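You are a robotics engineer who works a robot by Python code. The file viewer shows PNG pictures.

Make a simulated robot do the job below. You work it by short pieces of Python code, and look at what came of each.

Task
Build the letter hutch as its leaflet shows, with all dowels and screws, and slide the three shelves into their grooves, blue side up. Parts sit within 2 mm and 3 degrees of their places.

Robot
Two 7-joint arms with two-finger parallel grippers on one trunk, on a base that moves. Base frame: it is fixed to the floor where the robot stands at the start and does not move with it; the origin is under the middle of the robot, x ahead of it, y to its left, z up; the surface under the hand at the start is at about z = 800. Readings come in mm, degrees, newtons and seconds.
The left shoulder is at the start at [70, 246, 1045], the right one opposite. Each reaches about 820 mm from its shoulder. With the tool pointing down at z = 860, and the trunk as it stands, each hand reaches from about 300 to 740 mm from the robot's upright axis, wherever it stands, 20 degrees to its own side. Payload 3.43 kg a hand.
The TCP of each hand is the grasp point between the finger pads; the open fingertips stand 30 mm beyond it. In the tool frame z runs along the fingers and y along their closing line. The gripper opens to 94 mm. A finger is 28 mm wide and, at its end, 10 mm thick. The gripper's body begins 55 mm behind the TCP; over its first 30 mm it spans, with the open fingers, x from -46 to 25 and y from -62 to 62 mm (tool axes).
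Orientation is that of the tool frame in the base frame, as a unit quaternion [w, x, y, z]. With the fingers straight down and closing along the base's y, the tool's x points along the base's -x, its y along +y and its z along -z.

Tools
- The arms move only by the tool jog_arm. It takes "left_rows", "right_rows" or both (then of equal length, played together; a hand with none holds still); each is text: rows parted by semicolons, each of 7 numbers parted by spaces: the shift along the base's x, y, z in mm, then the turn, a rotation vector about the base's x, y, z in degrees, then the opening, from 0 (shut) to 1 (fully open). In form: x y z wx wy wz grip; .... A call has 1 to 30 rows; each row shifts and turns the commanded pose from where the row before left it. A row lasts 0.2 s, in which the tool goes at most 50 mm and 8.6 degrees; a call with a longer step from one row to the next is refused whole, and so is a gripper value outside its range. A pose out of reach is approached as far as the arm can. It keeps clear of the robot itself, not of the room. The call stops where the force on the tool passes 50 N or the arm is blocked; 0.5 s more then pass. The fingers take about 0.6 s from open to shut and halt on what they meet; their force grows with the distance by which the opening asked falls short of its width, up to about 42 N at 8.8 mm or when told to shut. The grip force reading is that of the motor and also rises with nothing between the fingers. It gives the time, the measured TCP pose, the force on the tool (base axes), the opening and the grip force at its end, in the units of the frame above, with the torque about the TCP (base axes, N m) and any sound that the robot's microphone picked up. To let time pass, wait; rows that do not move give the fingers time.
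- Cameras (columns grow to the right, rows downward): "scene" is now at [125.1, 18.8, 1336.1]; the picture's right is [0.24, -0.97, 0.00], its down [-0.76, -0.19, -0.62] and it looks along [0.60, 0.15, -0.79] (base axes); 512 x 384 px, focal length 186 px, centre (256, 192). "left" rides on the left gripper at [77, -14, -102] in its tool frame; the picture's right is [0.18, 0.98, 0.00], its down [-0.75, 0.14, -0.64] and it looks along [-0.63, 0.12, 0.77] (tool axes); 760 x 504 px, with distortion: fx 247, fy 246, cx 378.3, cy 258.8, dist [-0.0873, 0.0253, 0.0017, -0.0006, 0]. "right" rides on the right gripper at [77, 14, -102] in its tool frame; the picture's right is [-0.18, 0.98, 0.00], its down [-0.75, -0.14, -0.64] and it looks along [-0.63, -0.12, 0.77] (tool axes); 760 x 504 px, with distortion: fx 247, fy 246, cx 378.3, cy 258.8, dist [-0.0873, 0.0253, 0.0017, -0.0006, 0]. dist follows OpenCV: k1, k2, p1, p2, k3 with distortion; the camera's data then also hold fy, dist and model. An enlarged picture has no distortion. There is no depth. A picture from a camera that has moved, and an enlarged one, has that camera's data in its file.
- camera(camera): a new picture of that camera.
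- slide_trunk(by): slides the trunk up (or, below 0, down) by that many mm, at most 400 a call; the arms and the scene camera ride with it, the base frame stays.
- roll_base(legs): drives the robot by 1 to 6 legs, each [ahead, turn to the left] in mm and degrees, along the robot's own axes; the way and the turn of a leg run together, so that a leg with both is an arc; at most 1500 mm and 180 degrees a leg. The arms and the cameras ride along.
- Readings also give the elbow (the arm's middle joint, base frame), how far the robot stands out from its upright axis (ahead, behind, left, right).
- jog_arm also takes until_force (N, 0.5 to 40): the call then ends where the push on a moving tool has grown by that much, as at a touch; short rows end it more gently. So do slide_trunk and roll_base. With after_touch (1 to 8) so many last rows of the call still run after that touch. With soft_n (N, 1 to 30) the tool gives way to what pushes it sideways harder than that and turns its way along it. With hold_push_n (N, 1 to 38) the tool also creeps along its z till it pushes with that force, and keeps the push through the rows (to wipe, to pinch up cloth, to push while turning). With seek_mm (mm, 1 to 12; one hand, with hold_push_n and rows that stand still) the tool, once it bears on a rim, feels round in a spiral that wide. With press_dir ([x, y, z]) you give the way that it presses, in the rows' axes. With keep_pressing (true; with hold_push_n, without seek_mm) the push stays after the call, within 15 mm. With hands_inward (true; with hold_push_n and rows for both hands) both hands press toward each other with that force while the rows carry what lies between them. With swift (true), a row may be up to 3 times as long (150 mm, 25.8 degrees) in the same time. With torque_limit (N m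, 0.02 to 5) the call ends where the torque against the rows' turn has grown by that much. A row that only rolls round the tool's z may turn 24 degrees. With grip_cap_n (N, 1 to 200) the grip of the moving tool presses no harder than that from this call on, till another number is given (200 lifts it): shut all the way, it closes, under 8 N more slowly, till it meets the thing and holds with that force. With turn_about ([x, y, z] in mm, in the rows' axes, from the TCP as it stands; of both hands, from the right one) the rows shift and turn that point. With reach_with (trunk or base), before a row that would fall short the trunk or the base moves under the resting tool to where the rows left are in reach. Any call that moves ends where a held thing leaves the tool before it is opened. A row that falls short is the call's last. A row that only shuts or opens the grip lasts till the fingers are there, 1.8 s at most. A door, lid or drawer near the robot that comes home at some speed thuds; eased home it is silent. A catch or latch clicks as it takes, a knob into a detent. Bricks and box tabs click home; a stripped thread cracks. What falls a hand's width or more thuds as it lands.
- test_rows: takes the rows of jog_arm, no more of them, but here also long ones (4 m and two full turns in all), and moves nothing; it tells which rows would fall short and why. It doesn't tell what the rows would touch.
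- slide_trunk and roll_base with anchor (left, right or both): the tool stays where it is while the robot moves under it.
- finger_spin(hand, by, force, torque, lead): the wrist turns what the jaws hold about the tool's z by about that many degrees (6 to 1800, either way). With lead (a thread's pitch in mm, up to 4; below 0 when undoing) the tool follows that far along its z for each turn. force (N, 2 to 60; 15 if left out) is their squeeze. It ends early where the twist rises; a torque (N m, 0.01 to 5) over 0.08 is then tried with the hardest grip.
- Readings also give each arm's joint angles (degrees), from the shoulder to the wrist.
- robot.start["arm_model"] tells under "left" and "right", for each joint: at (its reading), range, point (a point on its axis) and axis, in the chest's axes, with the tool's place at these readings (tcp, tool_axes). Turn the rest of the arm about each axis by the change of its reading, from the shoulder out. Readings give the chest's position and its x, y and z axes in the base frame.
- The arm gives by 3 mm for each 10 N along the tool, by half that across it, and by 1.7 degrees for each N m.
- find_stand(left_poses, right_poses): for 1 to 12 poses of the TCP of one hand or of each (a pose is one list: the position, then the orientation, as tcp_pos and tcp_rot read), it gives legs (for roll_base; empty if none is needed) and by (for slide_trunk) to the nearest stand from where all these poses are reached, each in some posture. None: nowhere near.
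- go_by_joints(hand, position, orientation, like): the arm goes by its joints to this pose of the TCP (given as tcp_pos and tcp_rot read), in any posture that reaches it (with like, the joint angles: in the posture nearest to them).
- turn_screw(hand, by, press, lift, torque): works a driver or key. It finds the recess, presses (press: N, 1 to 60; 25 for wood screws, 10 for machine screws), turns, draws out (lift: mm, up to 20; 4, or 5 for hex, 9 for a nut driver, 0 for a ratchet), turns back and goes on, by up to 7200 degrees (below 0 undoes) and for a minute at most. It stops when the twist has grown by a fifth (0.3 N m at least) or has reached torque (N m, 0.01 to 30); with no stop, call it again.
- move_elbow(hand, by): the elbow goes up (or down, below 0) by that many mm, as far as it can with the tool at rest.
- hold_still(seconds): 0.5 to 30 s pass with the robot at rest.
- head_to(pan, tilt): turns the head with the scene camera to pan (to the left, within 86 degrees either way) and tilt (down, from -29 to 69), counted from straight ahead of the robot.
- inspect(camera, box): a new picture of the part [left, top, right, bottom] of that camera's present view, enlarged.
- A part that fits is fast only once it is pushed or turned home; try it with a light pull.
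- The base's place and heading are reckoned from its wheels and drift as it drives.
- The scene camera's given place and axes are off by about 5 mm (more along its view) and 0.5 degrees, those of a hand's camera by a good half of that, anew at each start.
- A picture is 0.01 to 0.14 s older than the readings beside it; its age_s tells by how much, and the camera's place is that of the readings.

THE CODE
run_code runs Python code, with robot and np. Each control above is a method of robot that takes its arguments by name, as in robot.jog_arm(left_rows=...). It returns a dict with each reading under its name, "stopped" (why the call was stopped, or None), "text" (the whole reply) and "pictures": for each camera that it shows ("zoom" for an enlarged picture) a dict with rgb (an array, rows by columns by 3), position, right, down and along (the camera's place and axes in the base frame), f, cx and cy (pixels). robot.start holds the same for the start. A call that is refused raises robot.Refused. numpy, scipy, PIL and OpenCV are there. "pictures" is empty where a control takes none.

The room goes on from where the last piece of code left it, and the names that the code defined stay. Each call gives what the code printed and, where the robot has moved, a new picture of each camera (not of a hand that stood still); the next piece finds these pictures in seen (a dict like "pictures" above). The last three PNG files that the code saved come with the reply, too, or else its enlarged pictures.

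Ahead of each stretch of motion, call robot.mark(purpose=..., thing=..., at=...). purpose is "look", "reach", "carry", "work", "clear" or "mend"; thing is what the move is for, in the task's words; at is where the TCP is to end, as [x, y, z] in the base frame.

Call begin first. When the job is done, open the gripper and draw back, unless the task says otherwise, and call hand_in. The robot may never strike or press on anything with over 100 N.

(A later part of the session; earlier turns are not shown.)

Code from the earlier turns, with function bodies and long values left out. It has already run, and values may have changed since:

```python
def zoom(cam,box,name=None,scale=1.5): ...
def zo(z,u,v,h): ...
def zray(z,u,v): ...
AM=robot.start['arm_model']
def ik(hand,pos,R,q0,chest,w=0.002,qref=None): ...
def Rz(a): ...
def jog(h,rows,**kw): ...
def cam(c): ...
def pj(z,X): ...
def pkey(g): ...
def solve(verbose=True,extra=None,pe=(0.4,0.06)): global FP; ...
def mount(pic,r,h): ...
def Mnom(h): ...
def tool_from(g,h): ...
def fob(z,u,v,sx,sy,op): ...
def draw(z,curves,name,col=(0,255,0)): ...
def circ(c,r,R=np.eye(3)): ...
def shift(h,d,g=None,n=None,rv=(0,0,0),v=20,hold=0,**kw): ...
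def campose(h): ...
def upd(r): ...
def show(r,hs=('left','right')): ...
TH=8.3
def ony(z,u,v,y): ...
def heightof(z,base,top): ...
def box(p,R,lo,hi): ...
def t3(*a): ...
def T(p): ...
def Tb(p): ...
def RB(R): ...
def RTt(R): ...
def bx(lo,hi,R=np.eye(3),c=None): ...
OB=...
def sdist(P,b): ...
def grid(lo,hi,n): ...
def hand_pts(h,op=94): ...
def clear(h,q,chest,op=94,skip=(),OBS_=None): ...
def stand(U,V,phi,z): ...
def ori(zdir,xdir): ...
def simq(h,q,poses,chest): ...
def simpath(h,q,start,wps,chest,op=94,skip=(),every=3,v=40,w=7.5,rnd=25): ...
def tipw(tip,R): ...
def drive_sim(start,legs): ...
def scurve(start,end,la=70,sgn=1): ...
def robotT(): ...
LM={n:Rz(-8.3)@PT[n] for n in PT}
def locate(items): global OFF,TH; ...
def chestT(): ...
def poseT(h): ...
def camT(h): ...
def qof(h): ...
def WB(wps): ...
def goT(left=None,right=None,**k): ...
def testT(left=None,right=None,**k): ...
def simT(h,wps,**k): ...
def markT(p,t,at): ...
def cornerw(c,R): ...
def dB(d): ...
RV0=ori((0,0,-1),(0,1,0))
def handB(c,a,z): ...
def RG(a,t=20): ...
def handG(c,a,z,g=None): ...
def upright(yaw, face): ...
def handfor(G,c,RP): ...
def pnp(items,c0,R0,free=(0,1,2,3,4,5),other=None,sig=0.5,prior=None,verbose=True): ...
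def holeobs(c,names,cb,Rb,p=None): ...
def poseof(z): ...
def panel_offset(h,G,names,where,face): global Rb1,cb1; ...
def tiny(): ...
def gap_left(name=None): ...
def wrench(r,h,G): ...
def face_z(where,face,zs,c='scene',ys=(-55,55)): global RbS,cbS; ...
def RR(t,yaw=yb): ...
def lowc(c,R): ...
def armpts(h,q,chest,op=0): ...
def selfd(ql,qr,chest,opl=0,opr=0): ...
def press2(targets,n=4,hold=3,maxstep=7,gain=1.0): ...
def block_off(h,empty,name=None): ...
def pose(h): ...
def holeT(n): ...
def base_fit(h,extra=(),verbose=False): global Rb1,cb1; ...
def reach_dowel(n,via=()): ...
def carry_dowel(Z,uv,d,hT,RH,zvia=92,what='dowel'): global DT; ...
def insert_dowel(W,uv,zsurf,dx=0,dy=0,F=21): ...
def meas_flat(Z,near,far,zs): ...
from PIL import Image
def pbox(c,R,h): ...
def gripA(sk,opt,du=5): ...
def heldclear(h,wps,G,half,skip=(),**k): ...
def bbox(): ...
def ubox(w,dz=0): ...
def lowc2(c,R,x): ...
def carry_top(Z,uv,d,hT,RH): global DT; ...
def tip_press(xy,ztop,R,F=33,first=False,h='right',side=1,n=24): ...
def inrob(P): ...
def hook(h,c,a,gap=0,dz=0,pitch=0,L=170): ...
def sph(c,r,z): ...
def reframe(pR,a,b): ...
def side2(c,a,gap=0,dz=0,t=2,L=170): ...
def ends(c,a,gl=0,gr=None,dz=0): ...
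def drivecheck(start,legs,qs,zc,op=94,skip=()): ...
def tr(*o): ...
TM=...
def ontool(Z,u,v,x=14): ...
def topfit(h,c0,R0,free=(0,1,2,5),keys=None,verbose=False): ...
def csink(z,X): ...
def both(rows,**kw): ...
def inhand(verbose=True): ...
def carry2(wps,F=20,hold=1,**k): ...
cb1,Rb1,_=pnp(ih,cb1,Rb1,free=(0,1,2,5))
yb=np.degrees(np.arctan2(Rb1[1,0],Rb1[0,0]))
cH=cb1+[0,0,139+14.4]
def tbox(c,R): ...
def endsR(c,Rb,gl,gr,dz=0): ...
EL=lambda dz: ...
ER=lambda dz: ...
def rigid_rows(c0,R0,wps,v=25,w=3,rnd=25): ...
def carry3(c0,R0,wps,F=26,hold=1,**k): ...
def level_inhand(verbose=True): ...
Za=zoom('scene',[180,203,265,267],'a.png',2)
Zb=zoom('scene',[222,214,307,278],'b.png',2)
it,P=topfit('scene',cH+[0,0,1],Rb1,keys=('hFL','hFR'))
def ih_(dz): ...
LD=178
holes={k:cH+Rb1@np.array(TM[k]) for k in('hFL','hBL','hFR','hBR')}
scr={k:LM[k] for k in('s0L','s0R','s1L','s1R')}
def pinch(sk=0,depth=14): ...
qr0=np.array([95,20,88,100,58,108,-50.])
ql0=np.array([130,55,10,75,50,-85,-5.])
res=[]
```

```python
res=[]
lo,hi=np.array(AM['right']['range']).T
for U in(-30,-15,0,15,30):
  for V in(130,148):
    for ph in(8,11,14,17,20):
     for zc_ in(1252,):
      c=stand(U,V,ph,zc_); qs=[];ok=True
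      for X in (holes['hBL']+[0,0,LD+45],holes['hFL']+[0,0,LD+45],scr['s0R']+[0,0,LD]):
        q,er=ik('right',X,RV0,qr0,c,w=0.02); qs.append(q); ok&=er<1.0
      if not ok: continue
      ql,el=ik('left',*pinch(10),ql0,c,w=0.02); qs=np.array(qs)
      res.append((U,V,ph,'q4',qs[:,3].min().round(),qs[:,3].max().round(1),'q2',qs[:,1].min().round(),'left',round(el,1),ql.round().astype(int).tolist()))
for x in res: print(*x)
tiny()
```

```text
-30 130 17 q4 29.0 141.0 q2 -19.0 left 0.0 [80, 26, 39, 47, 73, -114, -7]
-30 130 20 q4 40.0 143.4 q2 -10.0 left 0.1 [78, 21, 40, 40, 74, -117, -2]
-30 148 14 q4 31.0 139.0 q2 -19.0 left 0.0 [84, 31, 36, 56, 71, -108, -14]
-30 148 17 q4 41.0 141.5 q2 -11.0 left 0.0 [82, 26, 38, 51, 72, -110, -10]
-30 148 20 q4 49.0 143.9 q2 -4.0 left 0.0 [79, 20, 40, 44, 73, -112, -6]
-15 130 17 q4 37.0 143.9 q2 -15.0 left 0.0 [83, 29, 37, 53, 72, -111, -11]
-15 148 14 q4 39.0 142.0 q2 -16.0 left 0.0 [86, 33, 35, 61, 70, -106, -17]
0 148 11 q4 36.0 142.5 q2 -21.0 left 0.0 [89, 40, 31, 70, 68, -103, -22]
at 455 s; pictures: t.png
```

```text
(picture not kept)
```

```python
S4=np.array([-28,148,17.]); S3=np.array([225,123,-1.]); Sn=robotT(); print(Sn)
markT('clear','top board',poseT('right')[0]+[0,0,50])
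r=upd(robot.slide_trunk(by=52)); show(r); print(r['trunk travel left (down, up)'])
zc=chestT()[0][2]; ch3=stand(*S3,zc); ch4=stand(*S4,zc)
pg=LM['drv']-[0,0,51]; RG=RV0
t1=(np.array([790,-90,1130.]),RG); t0=reframe(t1,S3,Sn)
pr,Rr0=poseT('right'); pl,Rl=poseT('left'); print(pr,pl)
wr=[(t0[0],t0[1],0.68)]; wl=[(pl+[-35,100,35],Rl,0.45)]
qr,_=simT('right',wr,every=20); ql,_=simT('left',wl,every=20)
drivecheck(Sn,[[S3[0]-Sn[0],0]],{'left':ql,'right':qr},zc,op=64)
q,st=simpath('right',qr,(*t1,0.68),[(pg+[0,0,105],RG),(pg,RG)],ch3,op=64,skip=(('fing','red'),('body','red')),every=2)
t4=(LM['s1R']+[0,0,LD+130],RV0); t3=reframe(t4,S4,S3); print(t3)
q,st=simpath('right',q,st,[(pg+[0,0,85],RG),((790,-135,1110),RG),((690,-150,1150),RG),t3],ch3,op=39,skip=('red',),every=3)
lg=scurve(S3,S4,la=35,sgn=-1); print(lg); drivecheck(S3,lg,{'left':ql,'right':q},zc,op=42); tiny()
```

```text
[  4.63 125.21  -0.95]
t 456.7 stopped: None
  left [ 380.5  422.7 1040.2] z [-0.004, -0.002, -1.0] y [-0.038, 0.999, -0.002] F [-0.9, 0.6, 0.1]  T [0.01, 0.02, 0.01] open 23.4 gf 0.1 q [153, 5, 2, 121, -1, -37, 13] elb [178, 422, 1497]
  right [ 387.3  212.5 1038.3] z [-0.003, -0.0, -1.0] y [0.999, 0.037, -0.003] F [-0.9, 0.3, 0.0]  T [-0.05, 0.03, 0.01] open 61.0 gf 0.0 q [91, 15, 85, 101, 58, 103, -31] elb [375, -123, 1254]
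   {'stops so far': '1, the hardest at 86 N'}
[-836.0, 4.0]
[ 414.62  150.3  1038.55] [ 437.76  358.92 1039.42]
0 [ 421.  140. 1043.] [ 91  18  85 102  58 103 -33] e0.0 sw87 [(65, 'fing', 'T'), (79, 'fing', 'A'), (120, 'fing', 'D')]
8 [ 570.  -87. 1130.] [104  40  80  84  65 110 -84] e0.0 sw82 [(95, 'fing', 'leaflet'), (139, 'body', 'leaflet'), (160, 'fing', 'prop2')]
worst ((65, 'fing', 'T'), 0)
0 [ 435.  368. 1043.] [153   6   2 122  -1 -37  12] e0.0 sw6 [(64, 'fing', 'T'), (80, 'fing', 'B'), (90, 'fing', 'D')]
4 [ 403.  459. 1074.] [164  14 -12 126  -5 -42   3] e0.0 sw10 [(97, 'fing', 'T'), (111, 'fing', 'B'), (160, 'body', 'T')]
worst ((64, 'fing', 'T'), 0)
((56, 'fing', 'leaflet', 'right'), 65, [170.0, 122.0, -1.0]) 50
0 [ 800.  -85. 1125.] [104  38  80  81  65 109 -84] e0.0 sw81 [(67, 'fing', 'leaflet'), (106, 'body', 'wall'), (116, 'body', 'leaflet')]
2 [ 856.  -54. 1092.] [ 98  24  80  60  66 106 -89] e0.0 sw80 [(50, 'body', 'wall'), (60, 'fore', 'wall'), (60, 'wrist', 'wall')]
4 [ 870.  -46. 1026.] [ 91  19  80  52  66 100 -89] e0.0 sw81 [(36, 'body', 'wall'), (46, 'fore', 'wall'), (46, 'wrist', 'wall')]
6 [870. -46. 980.] [ 86  18  80  50  66  95 -88] e0.0 sw82 [(31, 'wrist', 'red'), (36, 'body', 'wall'), (46, 'fore', 'wall')]
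worst ((31, 'wrist', 'red'), 6)
(array([ 573.61, -185.61, 1148.89]), array([[ 0.31,  0.95,  0.  ],
       [ 0.95, -0.31,  0.  ],
       [ 0.  ,  0.  , -1.  ]]))
0 [870. -46. 992.] [ 87  18  80  51  66  96 -88] e0.0 sw82 [(36, 'body', 'wall'), (46, 'fore', 'wall'), (46, 'wrist', 'wall')]
3 [ 845.  -74. 1079.] [ 97  29  80  66  66 105 -88] e0.0 sw81 [(61, 'body', 'wall'), (71, 'fore', 'wall'), (71, 'wrist', 'wall')]
6 [ 764. -139. 1120.] [105  50  79  92  64 110 -85] e0.0 sw83 [(82, 'fing', 'leaflet'), (120, 'body', 'leaflet'), (142, 'body', 'wall')]
9 [ 656. -160. 1150.] [112  69  80 117  62 118 -77] e0.0 sw87 [(117, 'fing', 'leaflet'), (158, 'body', 'leaflet'), (170, 'cam', 'leaflet')]
12 [ 574. -186. 1149.] [115  86  81 134  59 125 -67] e0.0 sw92 [(172, 'fing', 'leaflet'), (186, 'cam', 'leaflet'), (193, 'fing', 'rack')]
worst ((36, 'body', 'wall'), 0)
[[-35.0, -6.8], [-185.2, 0.0], [-35.0, 24.8]]
((67, 'fing', 'leaflet', 'left'), 51, [194.0, 125.0, -7.0]) 39
at 457 s; pictures: scene, right, left, t.png
```

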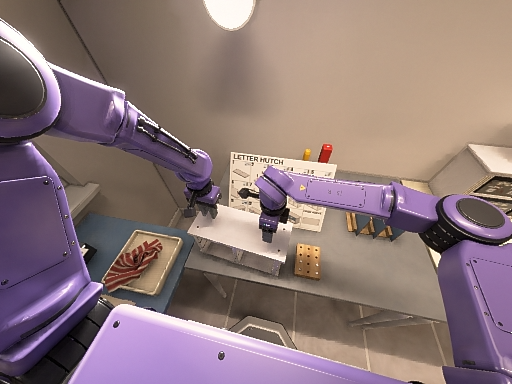

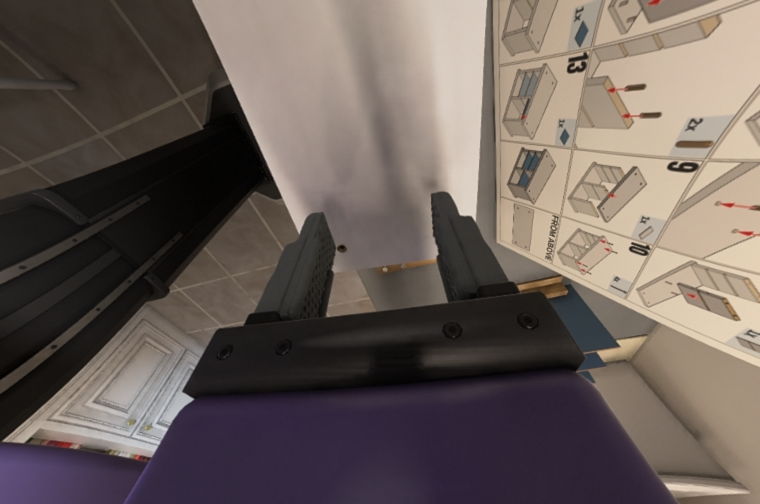

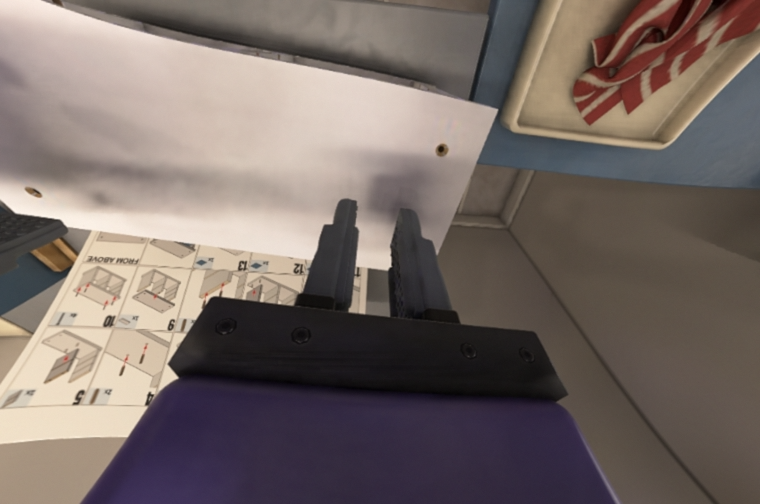

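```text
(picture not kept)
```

```python
markT('reach','electric driver',pg)
r=goT(left=wl,right=wr,v=40,rnd=20,quiet=True)
r=upd(robot.roll_base(legs=[[220,0]])); show(r); print(robotT())
Za=zoom('scene',[290,170,375,250],'a.png',2)
Zr=zoom('right',[330,60,640,300],'b.png',1.5)
```

```text
t 461.1 stopped: None
  left [ 547.1  544.5 1076.4] z [-0.002, -0.002, -1.0] y [-0.036, 0.999, -0.002] F [0.1, -0.3, 0.0]  T [0.03, -0.05, -0.02] open 42.5 gf 0.1 q [165, 14, -13, 126, -6, -42, 3] elb [333, 497, 1519]
  right [ 789.2   26.6 1131.8] z [0.005, -0.004, -1.0] y [0.99, 0.14, 0.004] F [-1.6, 0.3, 0.0]  T [-0.01, -0.02, 0.01] open 63.8 gf 0.1 q [105, 39, 80, 84, 65, 110, -83] elb [557, -213, 1314]
   {'stops so far': '1, the hardest at 86 N'}
[223.99 119.85  -1.15]
at 461 s; pictures: scene, right, left, a.png, b.png
```

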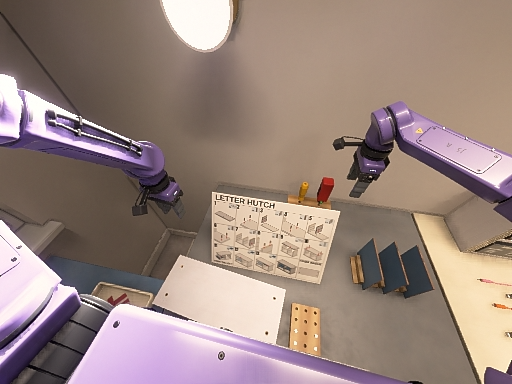

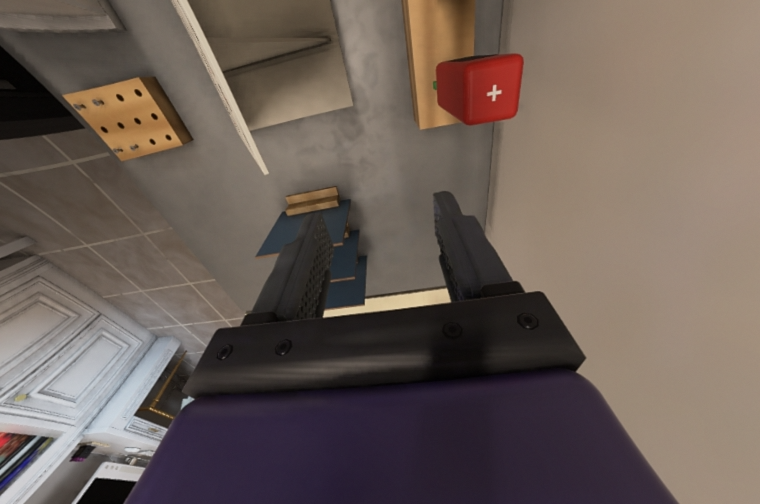

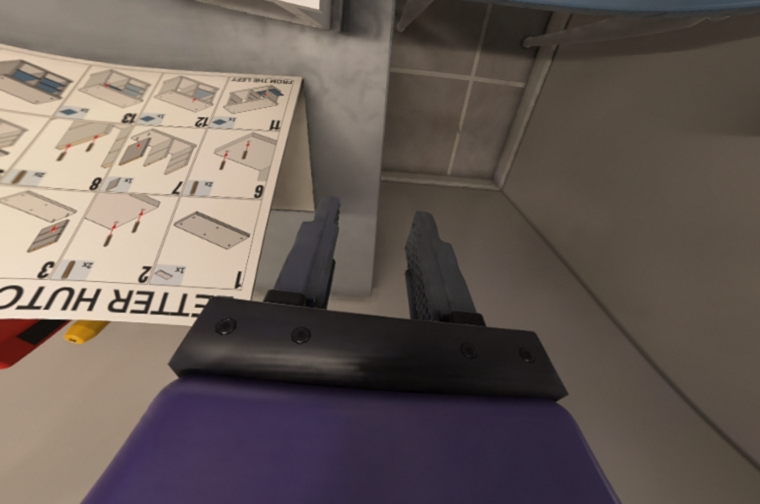

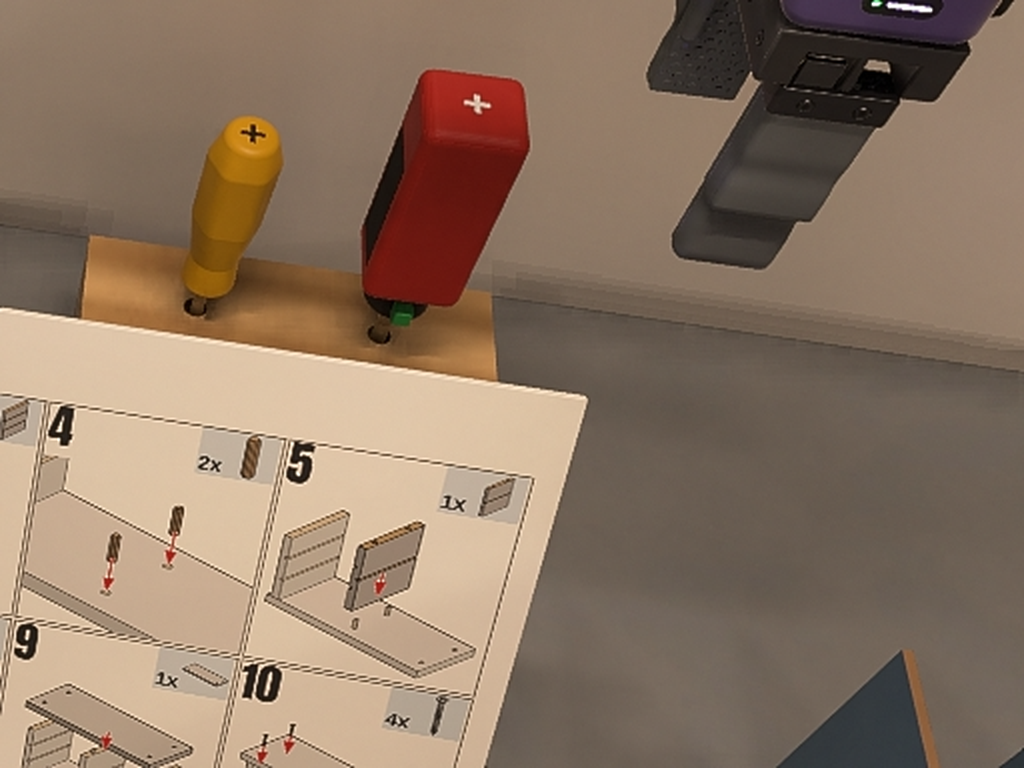

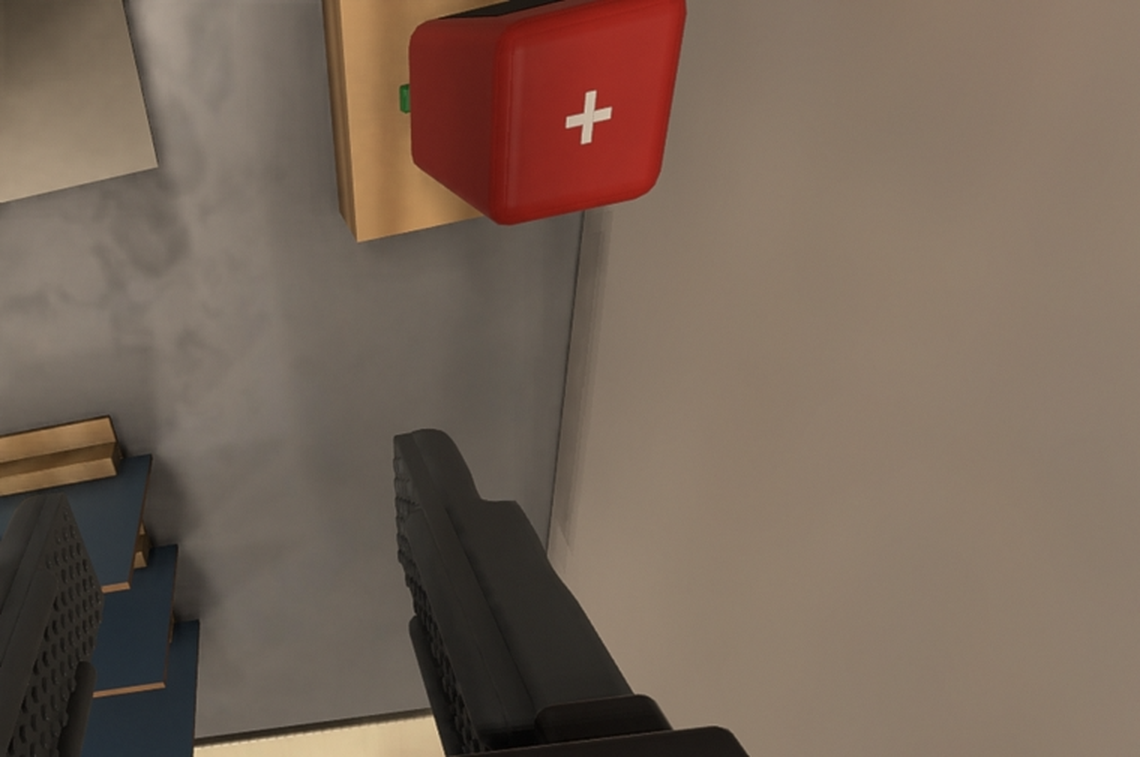

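```python
Zb=zoom('scene',[262,268,347,368],None,1.5)
it,P=topfit('scene',cH,Rb1,keys=('hBL','hBR')); print(len(it))
draw(Zb,[circ(Tb(LM[k]),4) for k in('s0L','s0R','s1L','s1R','kBL','kBR','lfBR')],'a.png')
print('plus',tr((Za,477,103),(Zr,589,117)),'hole',T(zo(Za,379,335,872.5)),'yellow',T(zo(Za,195.5,306,872.5)))
print([T(zo(z,u,v,cH[2]))-(cH+Rb1@X) for z,u,v,X in it])
Zr2=zoom('right',[425,40,540,135],None,1.2); draw(Zr2,[],'b.png')
```

```text
2
plus (array([ 879.89,  -44.33, 1026.62]), array([0.6, 0.6])) hole [876.33 -44.37 872.5 ] yellow [877.29  40.27 872.5 ]
[array([4.4 , 1.88, 0.  ]), array([4.71, 0.94, 0.  ])]
at 461 s; pictures: a.png, b.png
```

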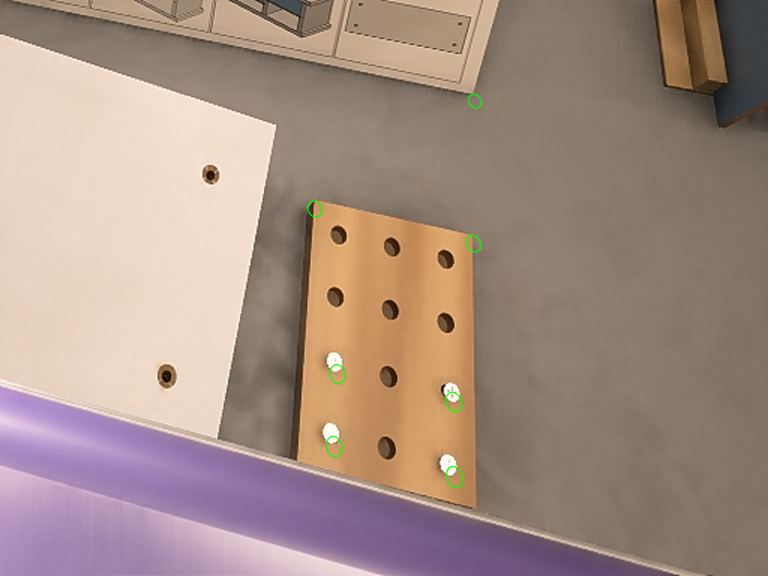

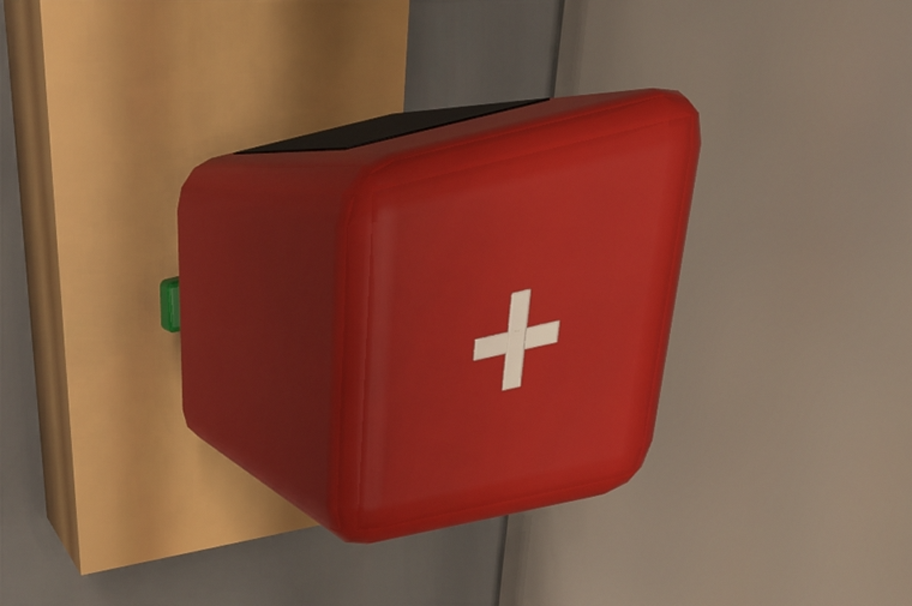

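```python
locate([(Zb,316,200,LM['kBL']),(Zb,473,236,LM['kBR']),(Zb,472,94,LM['lfBR'])]+[(z,u,v,cH+Rb1@X) for z,u,v,X in it]); print(robotT())
top,e=tr((Za,477,103),(Zr2,516.5,340.5)); hl=T(zo(Za,379,335,872)); print(top,e,hl)
a=T(zo(Zr2,473,351,top[2])); b=T(zo(Zr2,560,331,top[2])); ay=np.degrees(np.arctan2(*(b-a)[[1,0]])); print('yaw',ay,np.linalg.norm(b-a))
print([T(zo(Zr2,u,v,top[2]-3)).round(1).tolist() for u,v in((335,350),(678,280),(520,125),(490,520))])
LM['drv']=top; LM['drvhole']=hl
RG=Rz(ay)@RV0; pg=top+[-0.8,0,-51.5]
r=goT(right=[(pg+[-10,-6,115],RG,0.68),(pg+[0,0,85],RG),(pg+[0,0,60],RG)],v=30,rnd=12,hold=1)
Zr=zoom('right',[280,120,480,330],None,1.3)
def dbox(top,R): return [np.array([Tb(x) for x in s_]) for s_ in box(top,R,(-19,-19,-110),(19,19,0))]
draw(Zr,dbox(top,Rz(ay)),'a.png'); p,R=poseof(Zr); print(R.T@(top-p))
```

```text
TH 8.121211454047968 OFF [1.72 6.65 0.  ] res [[0.6, -1.1], [-0.4, -0.7], [-0.4, 0.8], [-0.2, 1.0], [0.4, 0.1]]
[219.67 118.81  -1.12]
[ 875.67  -45.09 1026.59] [0.5 0.5] [872.48 -45.2  872.  ]
yaw 0.576487928588983 10.347041014215215
[[854.6, -41.8, 1023.6], [895.7, -42.4, 1023.6], [874.7, -23.9, 1023.6], [876.0, -65.1, 1023.6]]
t 462.9 stopped: None
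  right [ 877.    86.2 1034.7] z [-0.001, -0.004, -1.0] y [0.989, 0.15, -0.002] F [0.2, 0.1, 0.0]  T [0.02, 0.01, 0.03] open 63.8 gf 0.0 q [92, 14, 79, 45, 68, 100, -92] elb [593, -90, 1260]
   {'stops so far': '1, the hardest at 86 N'}
[-0.36 -1.6   6.77]
at 463 s; pictures: scene, right, a.png
```

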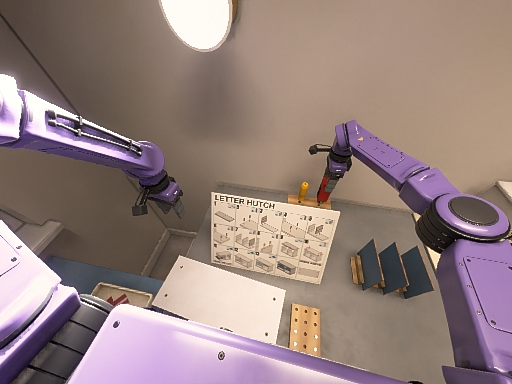

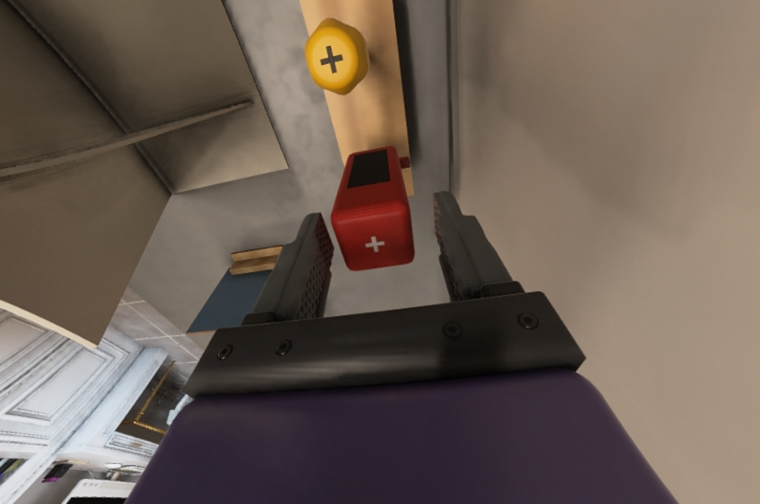

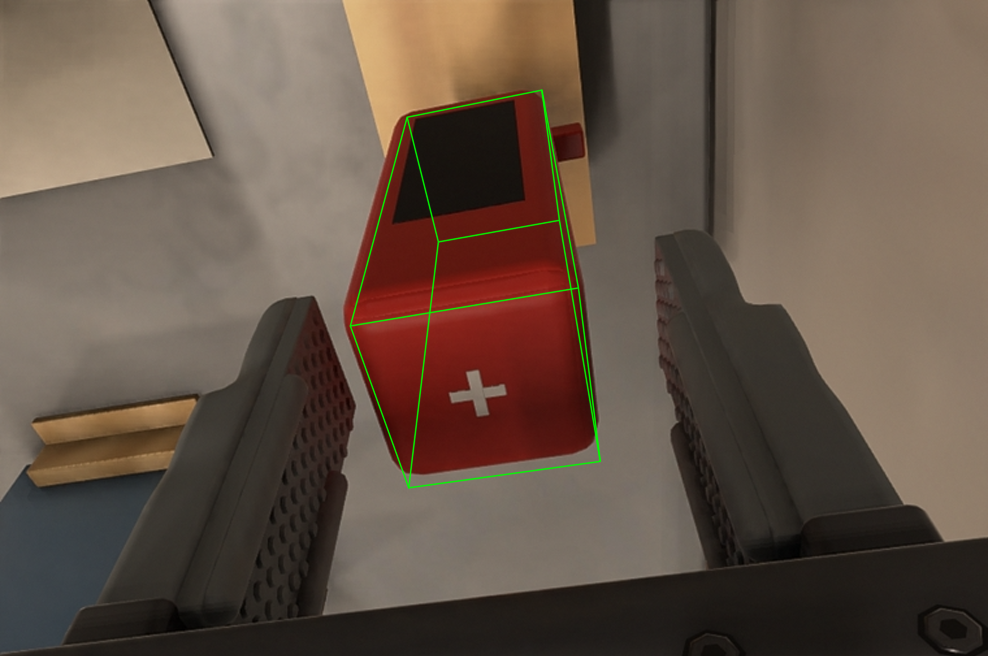

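```python
top2,e=tr((Zr,478,393),(Zr2,516.5,340.5)); print(top2,e,T(zo(Zr,478,393,top[2])))
pg=top2+[-0.8,0,-51.5]
r=goT(right=[(pg+[0,0,45],RG),(pg,RG)],v=16,rnd=4,hold=1)
p,R=camT('right'); print(R.T@(top2-p))
r=jog('right','0 0 0 0 0 0 0;0 0 0 0 0 0 0')
pGrip,RGrip=camT('right'); print(pGrip,pGrip-LM['drvhole']); GRIPHOLE=pGrip-LM['drvhole']
Zr=zoom('right',[290,90,470,330],'a.png',1.3)
Za=zoom('scene',[290,150,375,230],'b.png',2)
```

```text
[ 875.2   -44.13 1026.73] [0.7 0.7] [ 874.77  -43.64 1026.59]
t 464.8 stopped: None
  right [872.1  85.7 976. ] z [-0.002, 0.004, -1.0] y [0.989, 0.151, -0.001] F [0.3, 0.0, -0.1]  T [0.03, -0.02, 0.0] open 63.8 gf 0.1 q [86, 14, 79, 44, 68, 94, -90] elb [594, -87, 1231]
   {'stops so far': '1, the hardest at 86 N'}
[  0.5    1.73 -50.54]
t 465.5 stopped: None
  right [872.9  87.6 976.5] z [-0.006, 0.005, -1.0] y [0.987, 0.158, -0.005] F [0.7, 0.0, -0.2] [0.19, 0.17, 0.61] T [-0.02, -0.01, 0.03] open 46.2 gf 42.0 q [86, 14, 79, 44, 68, 94, -90] elb [592, -85, 1227]
   {'stops so far': '1, the hardest at 86 N'}
[873.49 -44.57 975.13] [  1.     0.63 103.13]
at 466 s; pictures: scene, right, a.png, b.png
```

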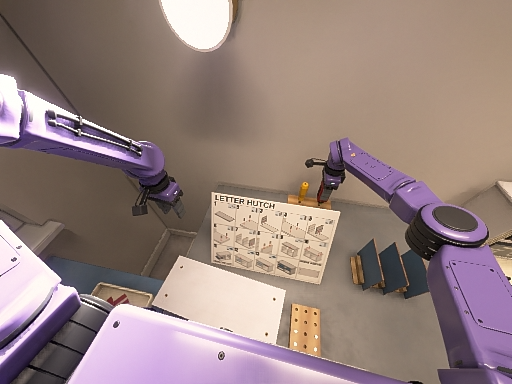

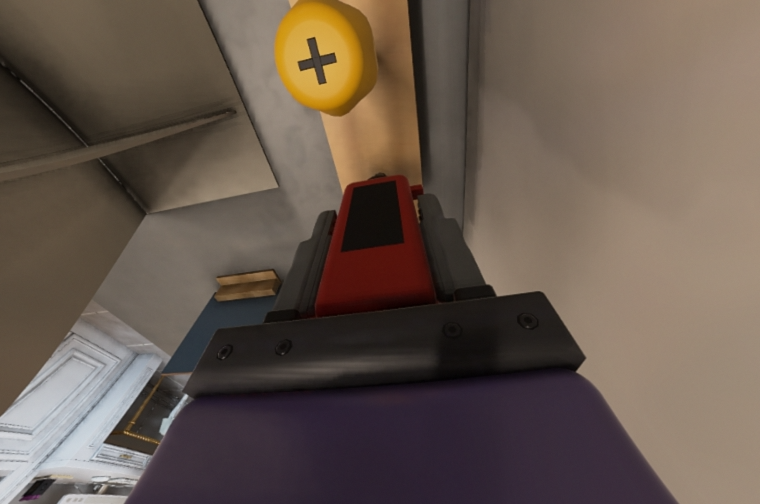

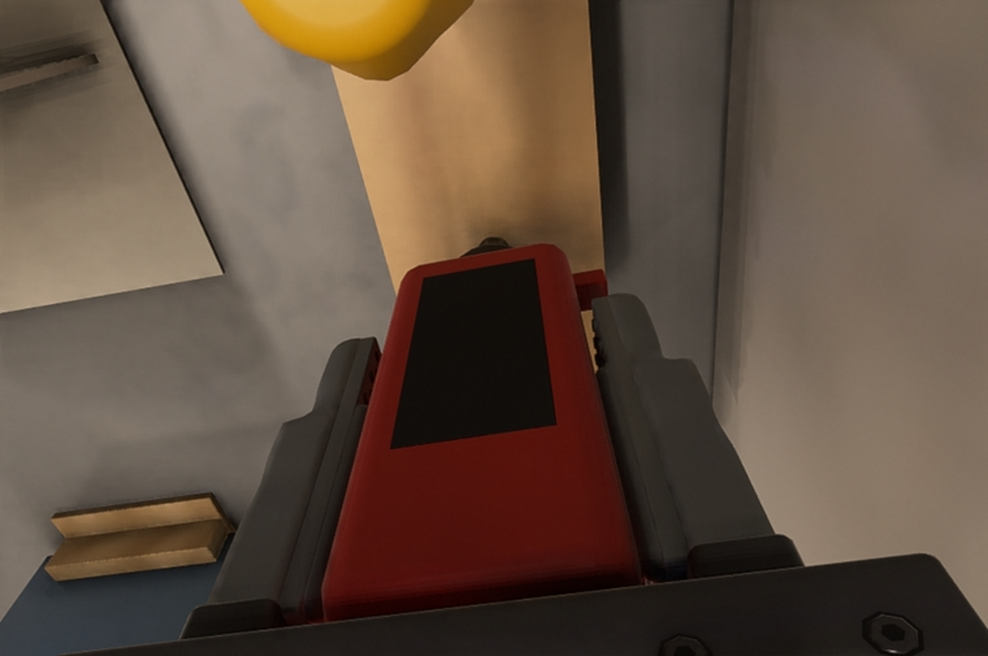

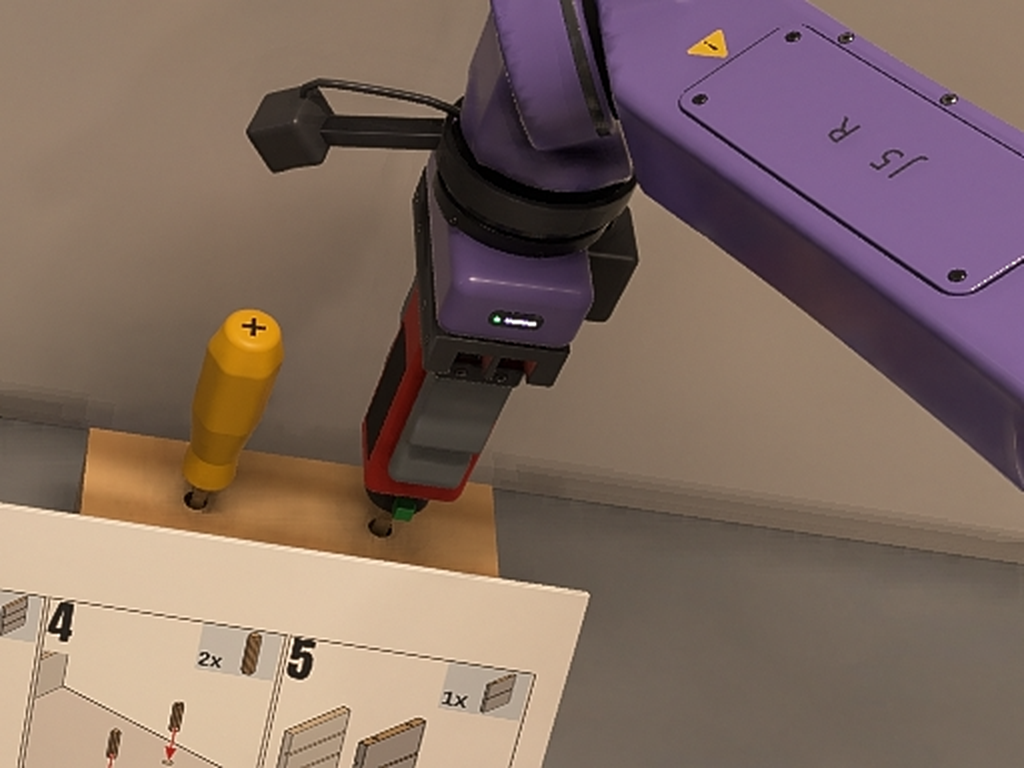

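```python
p,R=poseT('right'); S3=robotT()
t4=(LM['s1R']+[0,0,LD+130],RV0); t3=reframe(t4,S4,S3)
markT('carry','electric driver',LM['s1R']+[0,0,LD])
r=goT(right=[(p+[0,0,100],R),((800,-140,1115),R),((690,-155,1150),R),t3],v=32,rnd=14)
print(r['right_force'])
lg=scurve(robotT(),S4,la=35,sgn=-1); print(lg)
drivecheck(robotT(),lg,{h:qof(h) for h in('left','right')},chestT()[0][2],op=46)
r=upd(robot.roll_base(legs=lg)); show(r); print(robotT())
r=upd(robot.head_to(pan=-10,tilt=48))
P=cam('scene'); Image.fromarray(P['rgb']).resize((1280,960),Image.BICUBIC).save('a.png')
```

```text
t 469.6 stopped: None
  right [ 591.5 -100.7 1148.7] z [-0.002, -0.001, -1.0] y [0.985, -0.175, -0.001] F [-0.6, 0.6, -3.0]  T [-0.01, 0.0, 0.0] open 46.2 gf 42.3 q [120, 85, 76, 134, 60, 124, -66] elb [387, -359, 1279]
   {'stops so far': '1, the hardest at 86 N'}
[-0.6, 0.6, -3.0]
[[-35.0, -8.0], [-180.4, 0.0], [-35.0, 26.1]]
((66, 'fing', 'leaflet', 'left'), 57, [188.0, 121.0, -8.0]) 45
t 473.5 stopped: None
  left [ 147.2  629.8 1074.5] z [-0.002, -0.0, -1.0] y [-0.364, 0.932, 0.0] F [0.8, 0.9, -0.5]  T [-0.03, 0.0, 0.0] open 42.5 gf 0.1 q [165, 14, -13, 126, -6, -42, 3] elb [-43, 512, 1518]
  right [ 398.6   34.3 1148.5] z [-0.001, -0.002, -1.0] y [0.987, 0.161, -0.002] F [-1.0, 0.1, -2.9]  T [-0.02, 0.02, 0.02] open 46.2 gf 41.8 q [120, 85, 76, 134, 60, 124, -66] elb [292, -277, 1278]
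   {'stops so far': '1, the hardest at 86 N'}
[-32.05 146.45  18.38]
at 475 s; pictures: scene, right, left, a.png
```

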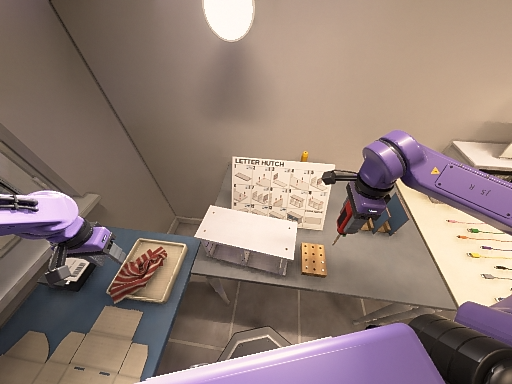

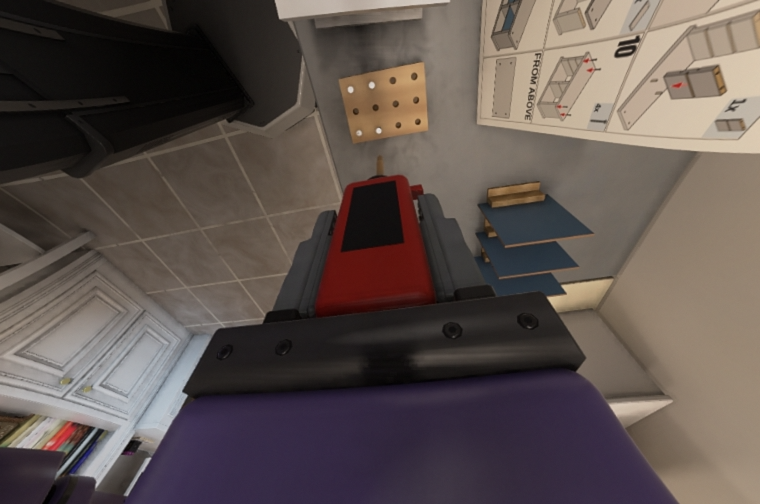

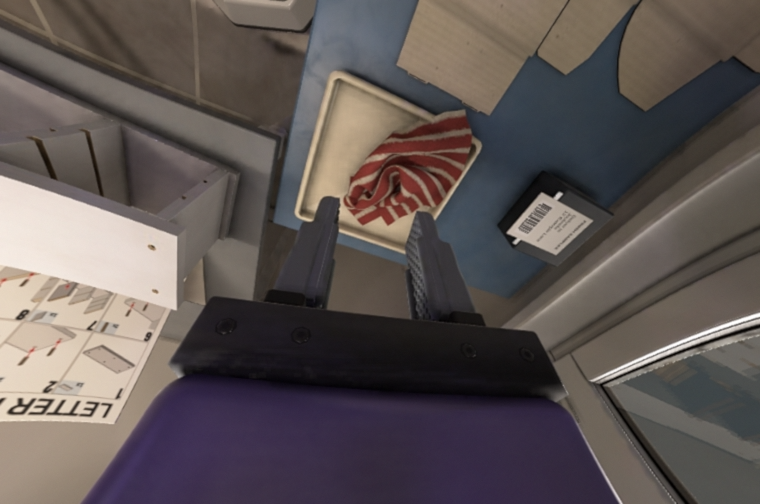

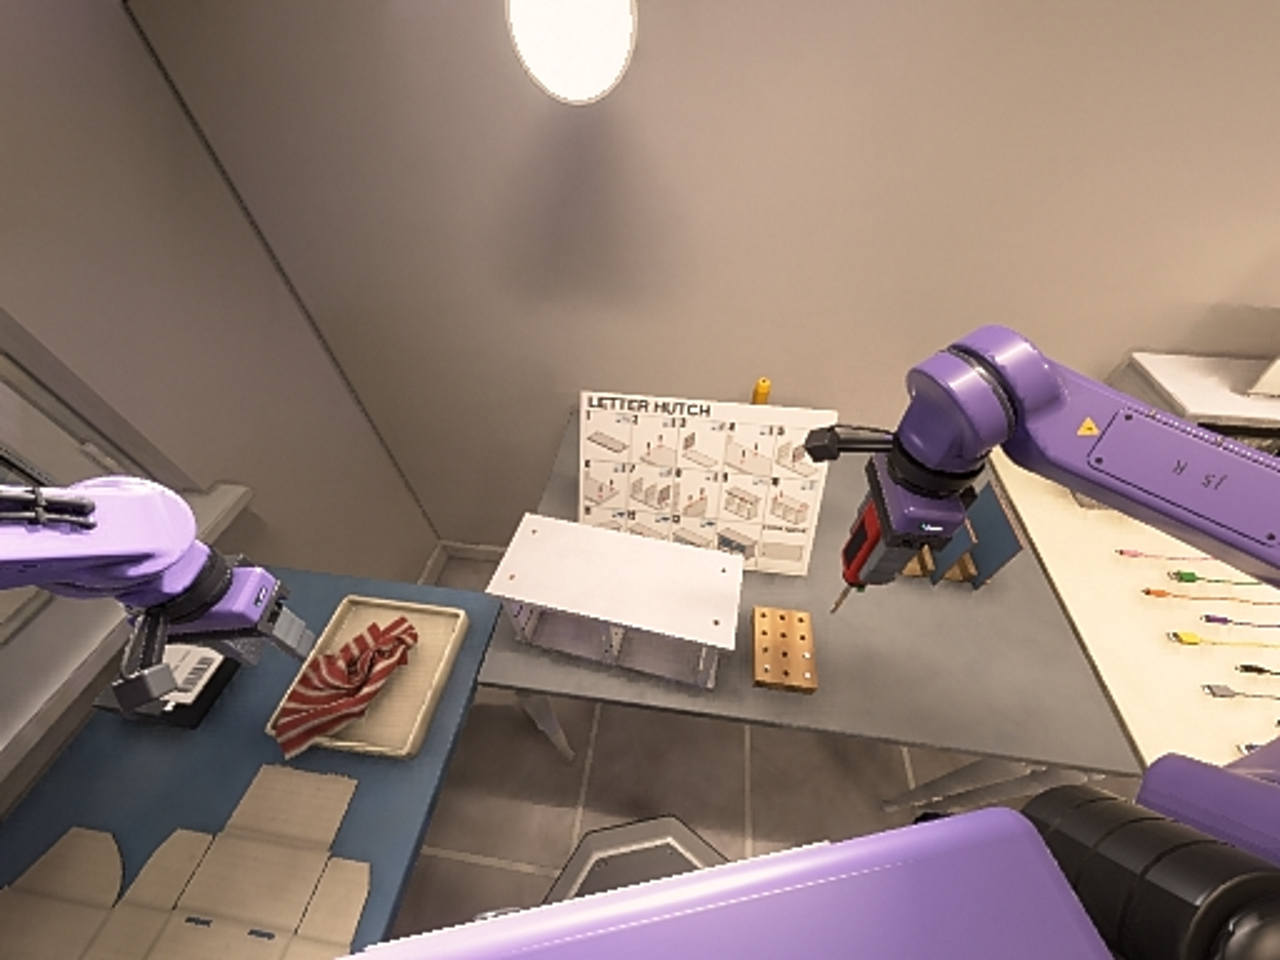

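```python
Zb=zoom('scene',[275,220,360,284],'a.png',2)
Zr=zoom('right',[325,70,452,185],'b.png',1.7)
Zl=zoom('left',[60,150,260,320],'c.png',1.5)
```

```text
at 475 s; pictures: a.png, b.png, c.png
```

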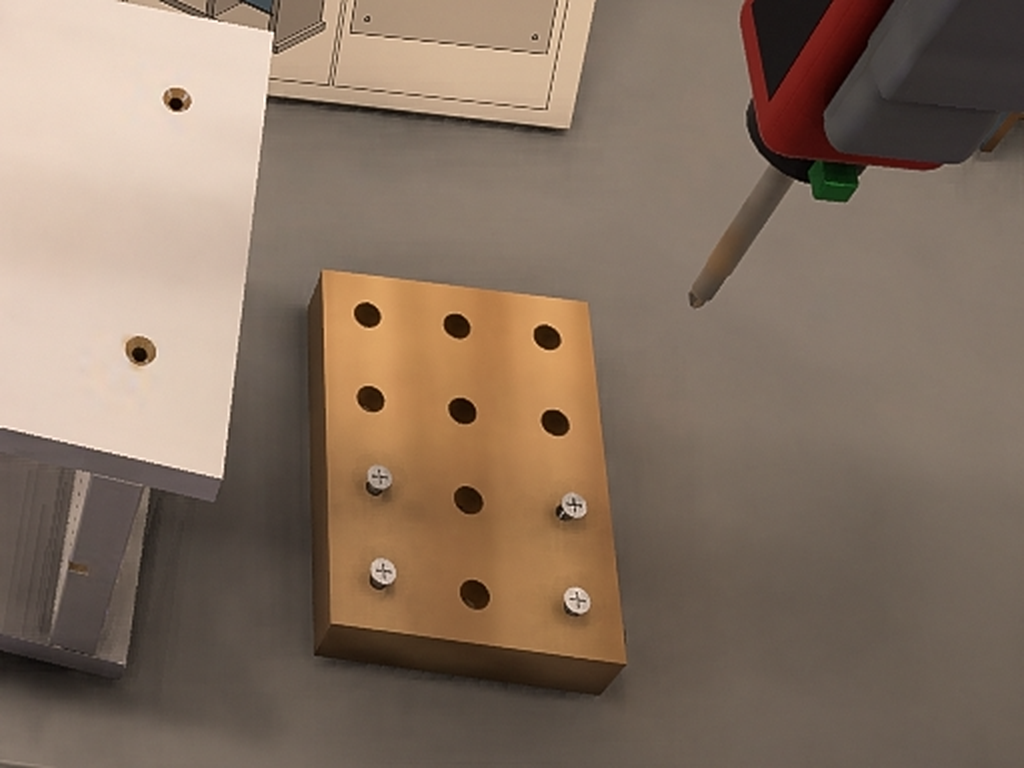

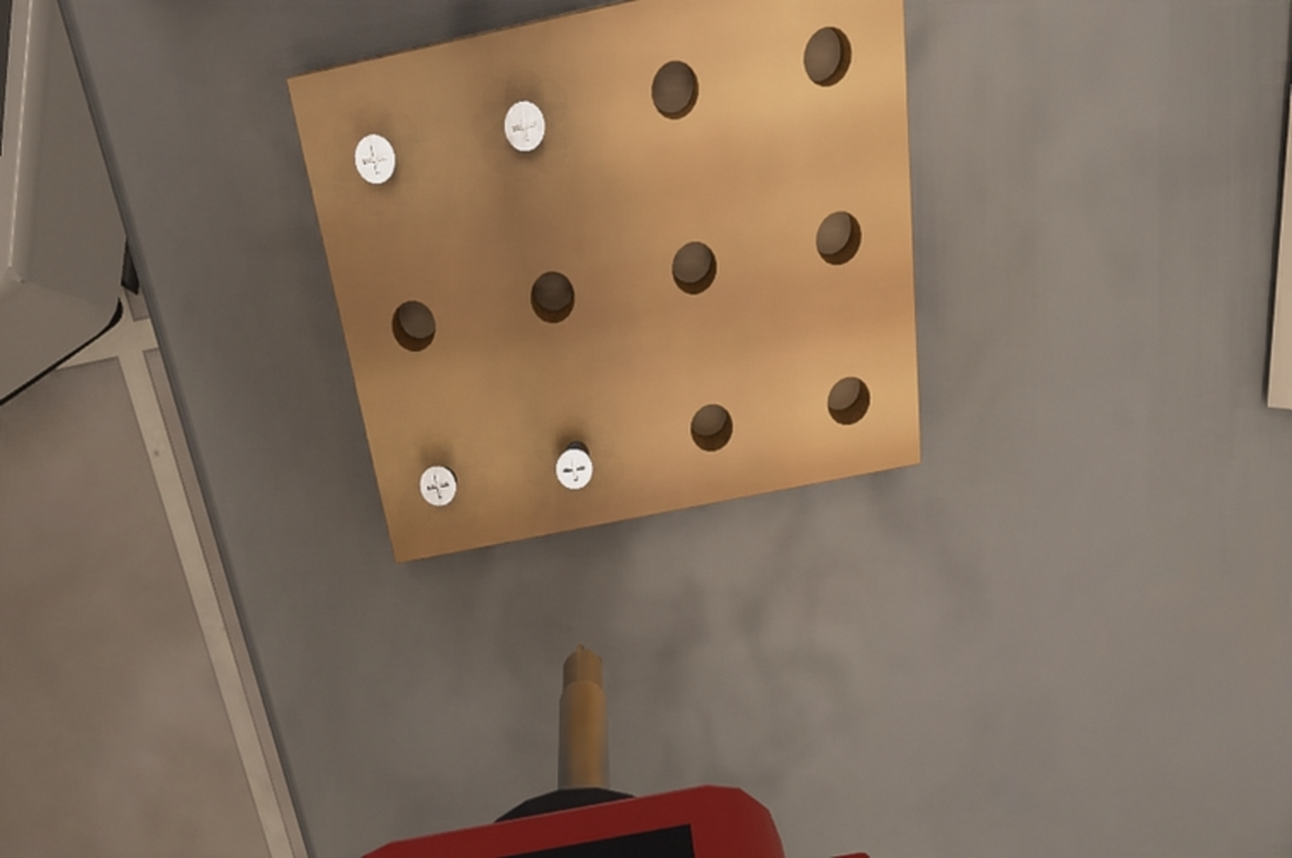

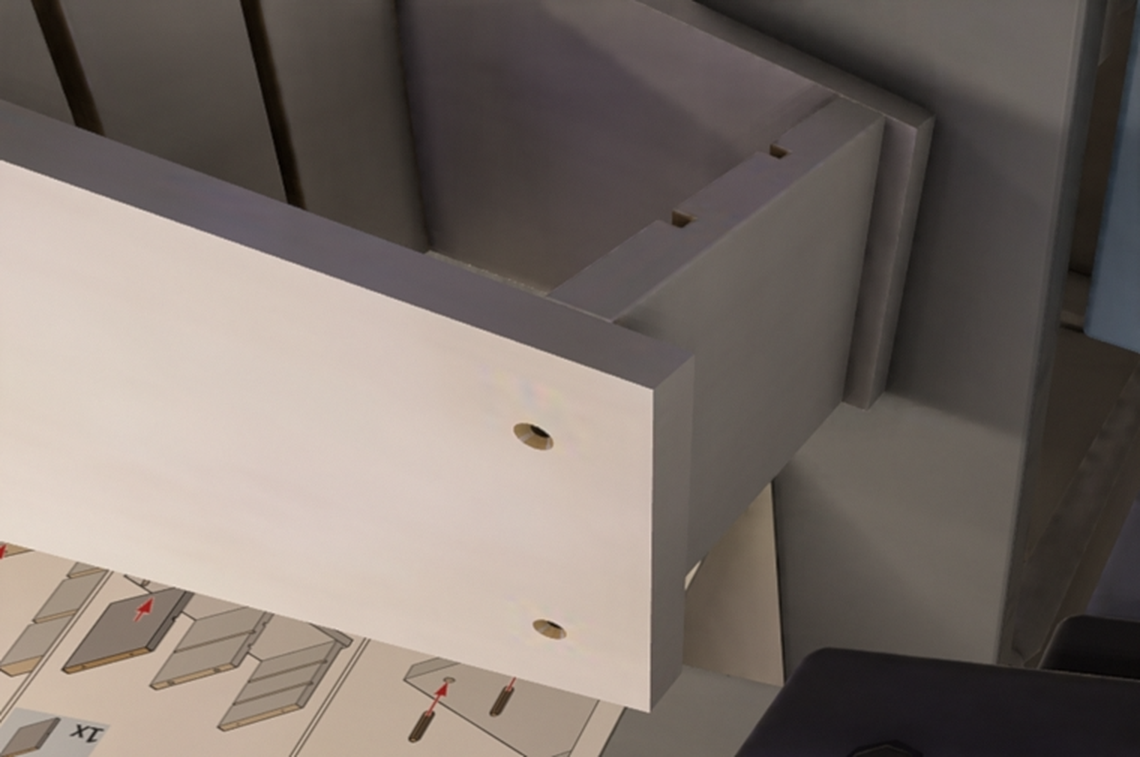

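```python
it,P=topfit('scene',cH,Rb1); print(len(it))
locate([(Zb,322,270,LM['kBL']),(Zb,588,302,LM['kBR']),(Zb,330,623,LM['kFL']),(Zb,627,664,LM['kFR']),(Zb,569,127,LM['lfBR'])]+[(z,u,v,cH+Rb1@X) for z,u,v,X in it]); print(robotT())
p,R=poseof(Zr)
tip,e=tr((Zb,694,304),(Zr,582,647)); TIP=R.T@(tip-p); print('tip',TIP,e)
for k,a,b in(('s0L',(383,571.5),(375,159)),('s1L',(379,477),(524.5,126)),('s0R',(577,600),(438,485.5)),('s1R',(574,505),(574,469))):
    X,e=tr((Zb,*a),(Zr,*b)); print(k,X,e,LM[k]); LM[k]=X
def ray_on(Z,u,v,ax,val):
    o,d=zray(Z,u,v); o=R.T@(T(o)-p); d=R.T@(Rz(-TH)@d); return (o+d*(val-o[ax])/d[ax]).round(1)
print('tip if y=0 (scene)',ray_on(Zb,694,304,1,0),'x=0',ray_on(Zb,694,304,0,0),'right cam x=0',ray_on(Zr,582,647,0,0))
print('shaft top',ray_on(Zb,780,175,0,0),'green end',ray_on(Zb,832,190,0,0))
Zr3=zoom('right',[360,165,440,215],None,1); print('red',[ray_on(Zr3,u,v,0,4) for u,v in((600,190),)]); draw(Zr3,[],'a.png')
it,P=topfit('scene',cH,Rb1); cT2,RT2,_=pnp(it,cH,Rb1,free=(0,1,2,5))
```

```text
4
TH 8.555818543405124 OFF [-1.04  7.65  0.  ] res [[-0.2, -0.5], [-0.2, -0.7], [-0.2, -0.0], [-0.2, -0.4], [0.0, 0.3], [-0.5, 0.6], [-0.0, 1.3], [0.2, -0.3], [1.2, -0.3]]
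[-28.36 145.29  17.94]
tip [ -2.13   0.33 168.78] [0.5 0.5]
s0L [369.26  22.58 839.8 ] [0.1 0.1] [368.9   22.24 840.91]
s1L [399.3   22.59 840.04] [0.1 0.1] [398.93  22.2  840.9 ]
s0R [368.34 -36.41 840.27] [0.1 0.1] [368.71 -37.8  840.94]
s1R [398.27 -38.35 840.54] [0.1 0.1] [398.91 -37.78 840.89]
tip if y=0 (scene) [ -2.4   0.  168.1] x=0 [  0.   -3.5 161.5] right cam x=0 [  0.    0.7 163.4]
shaft top [ 0.  -3.5 91. ] green end [  0.  -22.3  64.1]
red [array([ 4. , 32.3, 66.7])]
pnp [424.2  252.84 972.33] d [-1.1  -0.1   2.41  0.    0.    0.15] sd [0.5  0.24 0.86 0.09] other [] 
  res [-0.3, -0.5, 0.1, 0.4, 0.5, -0.6, -0.3, 0.8]
at 475 s; pictures: a.png
```

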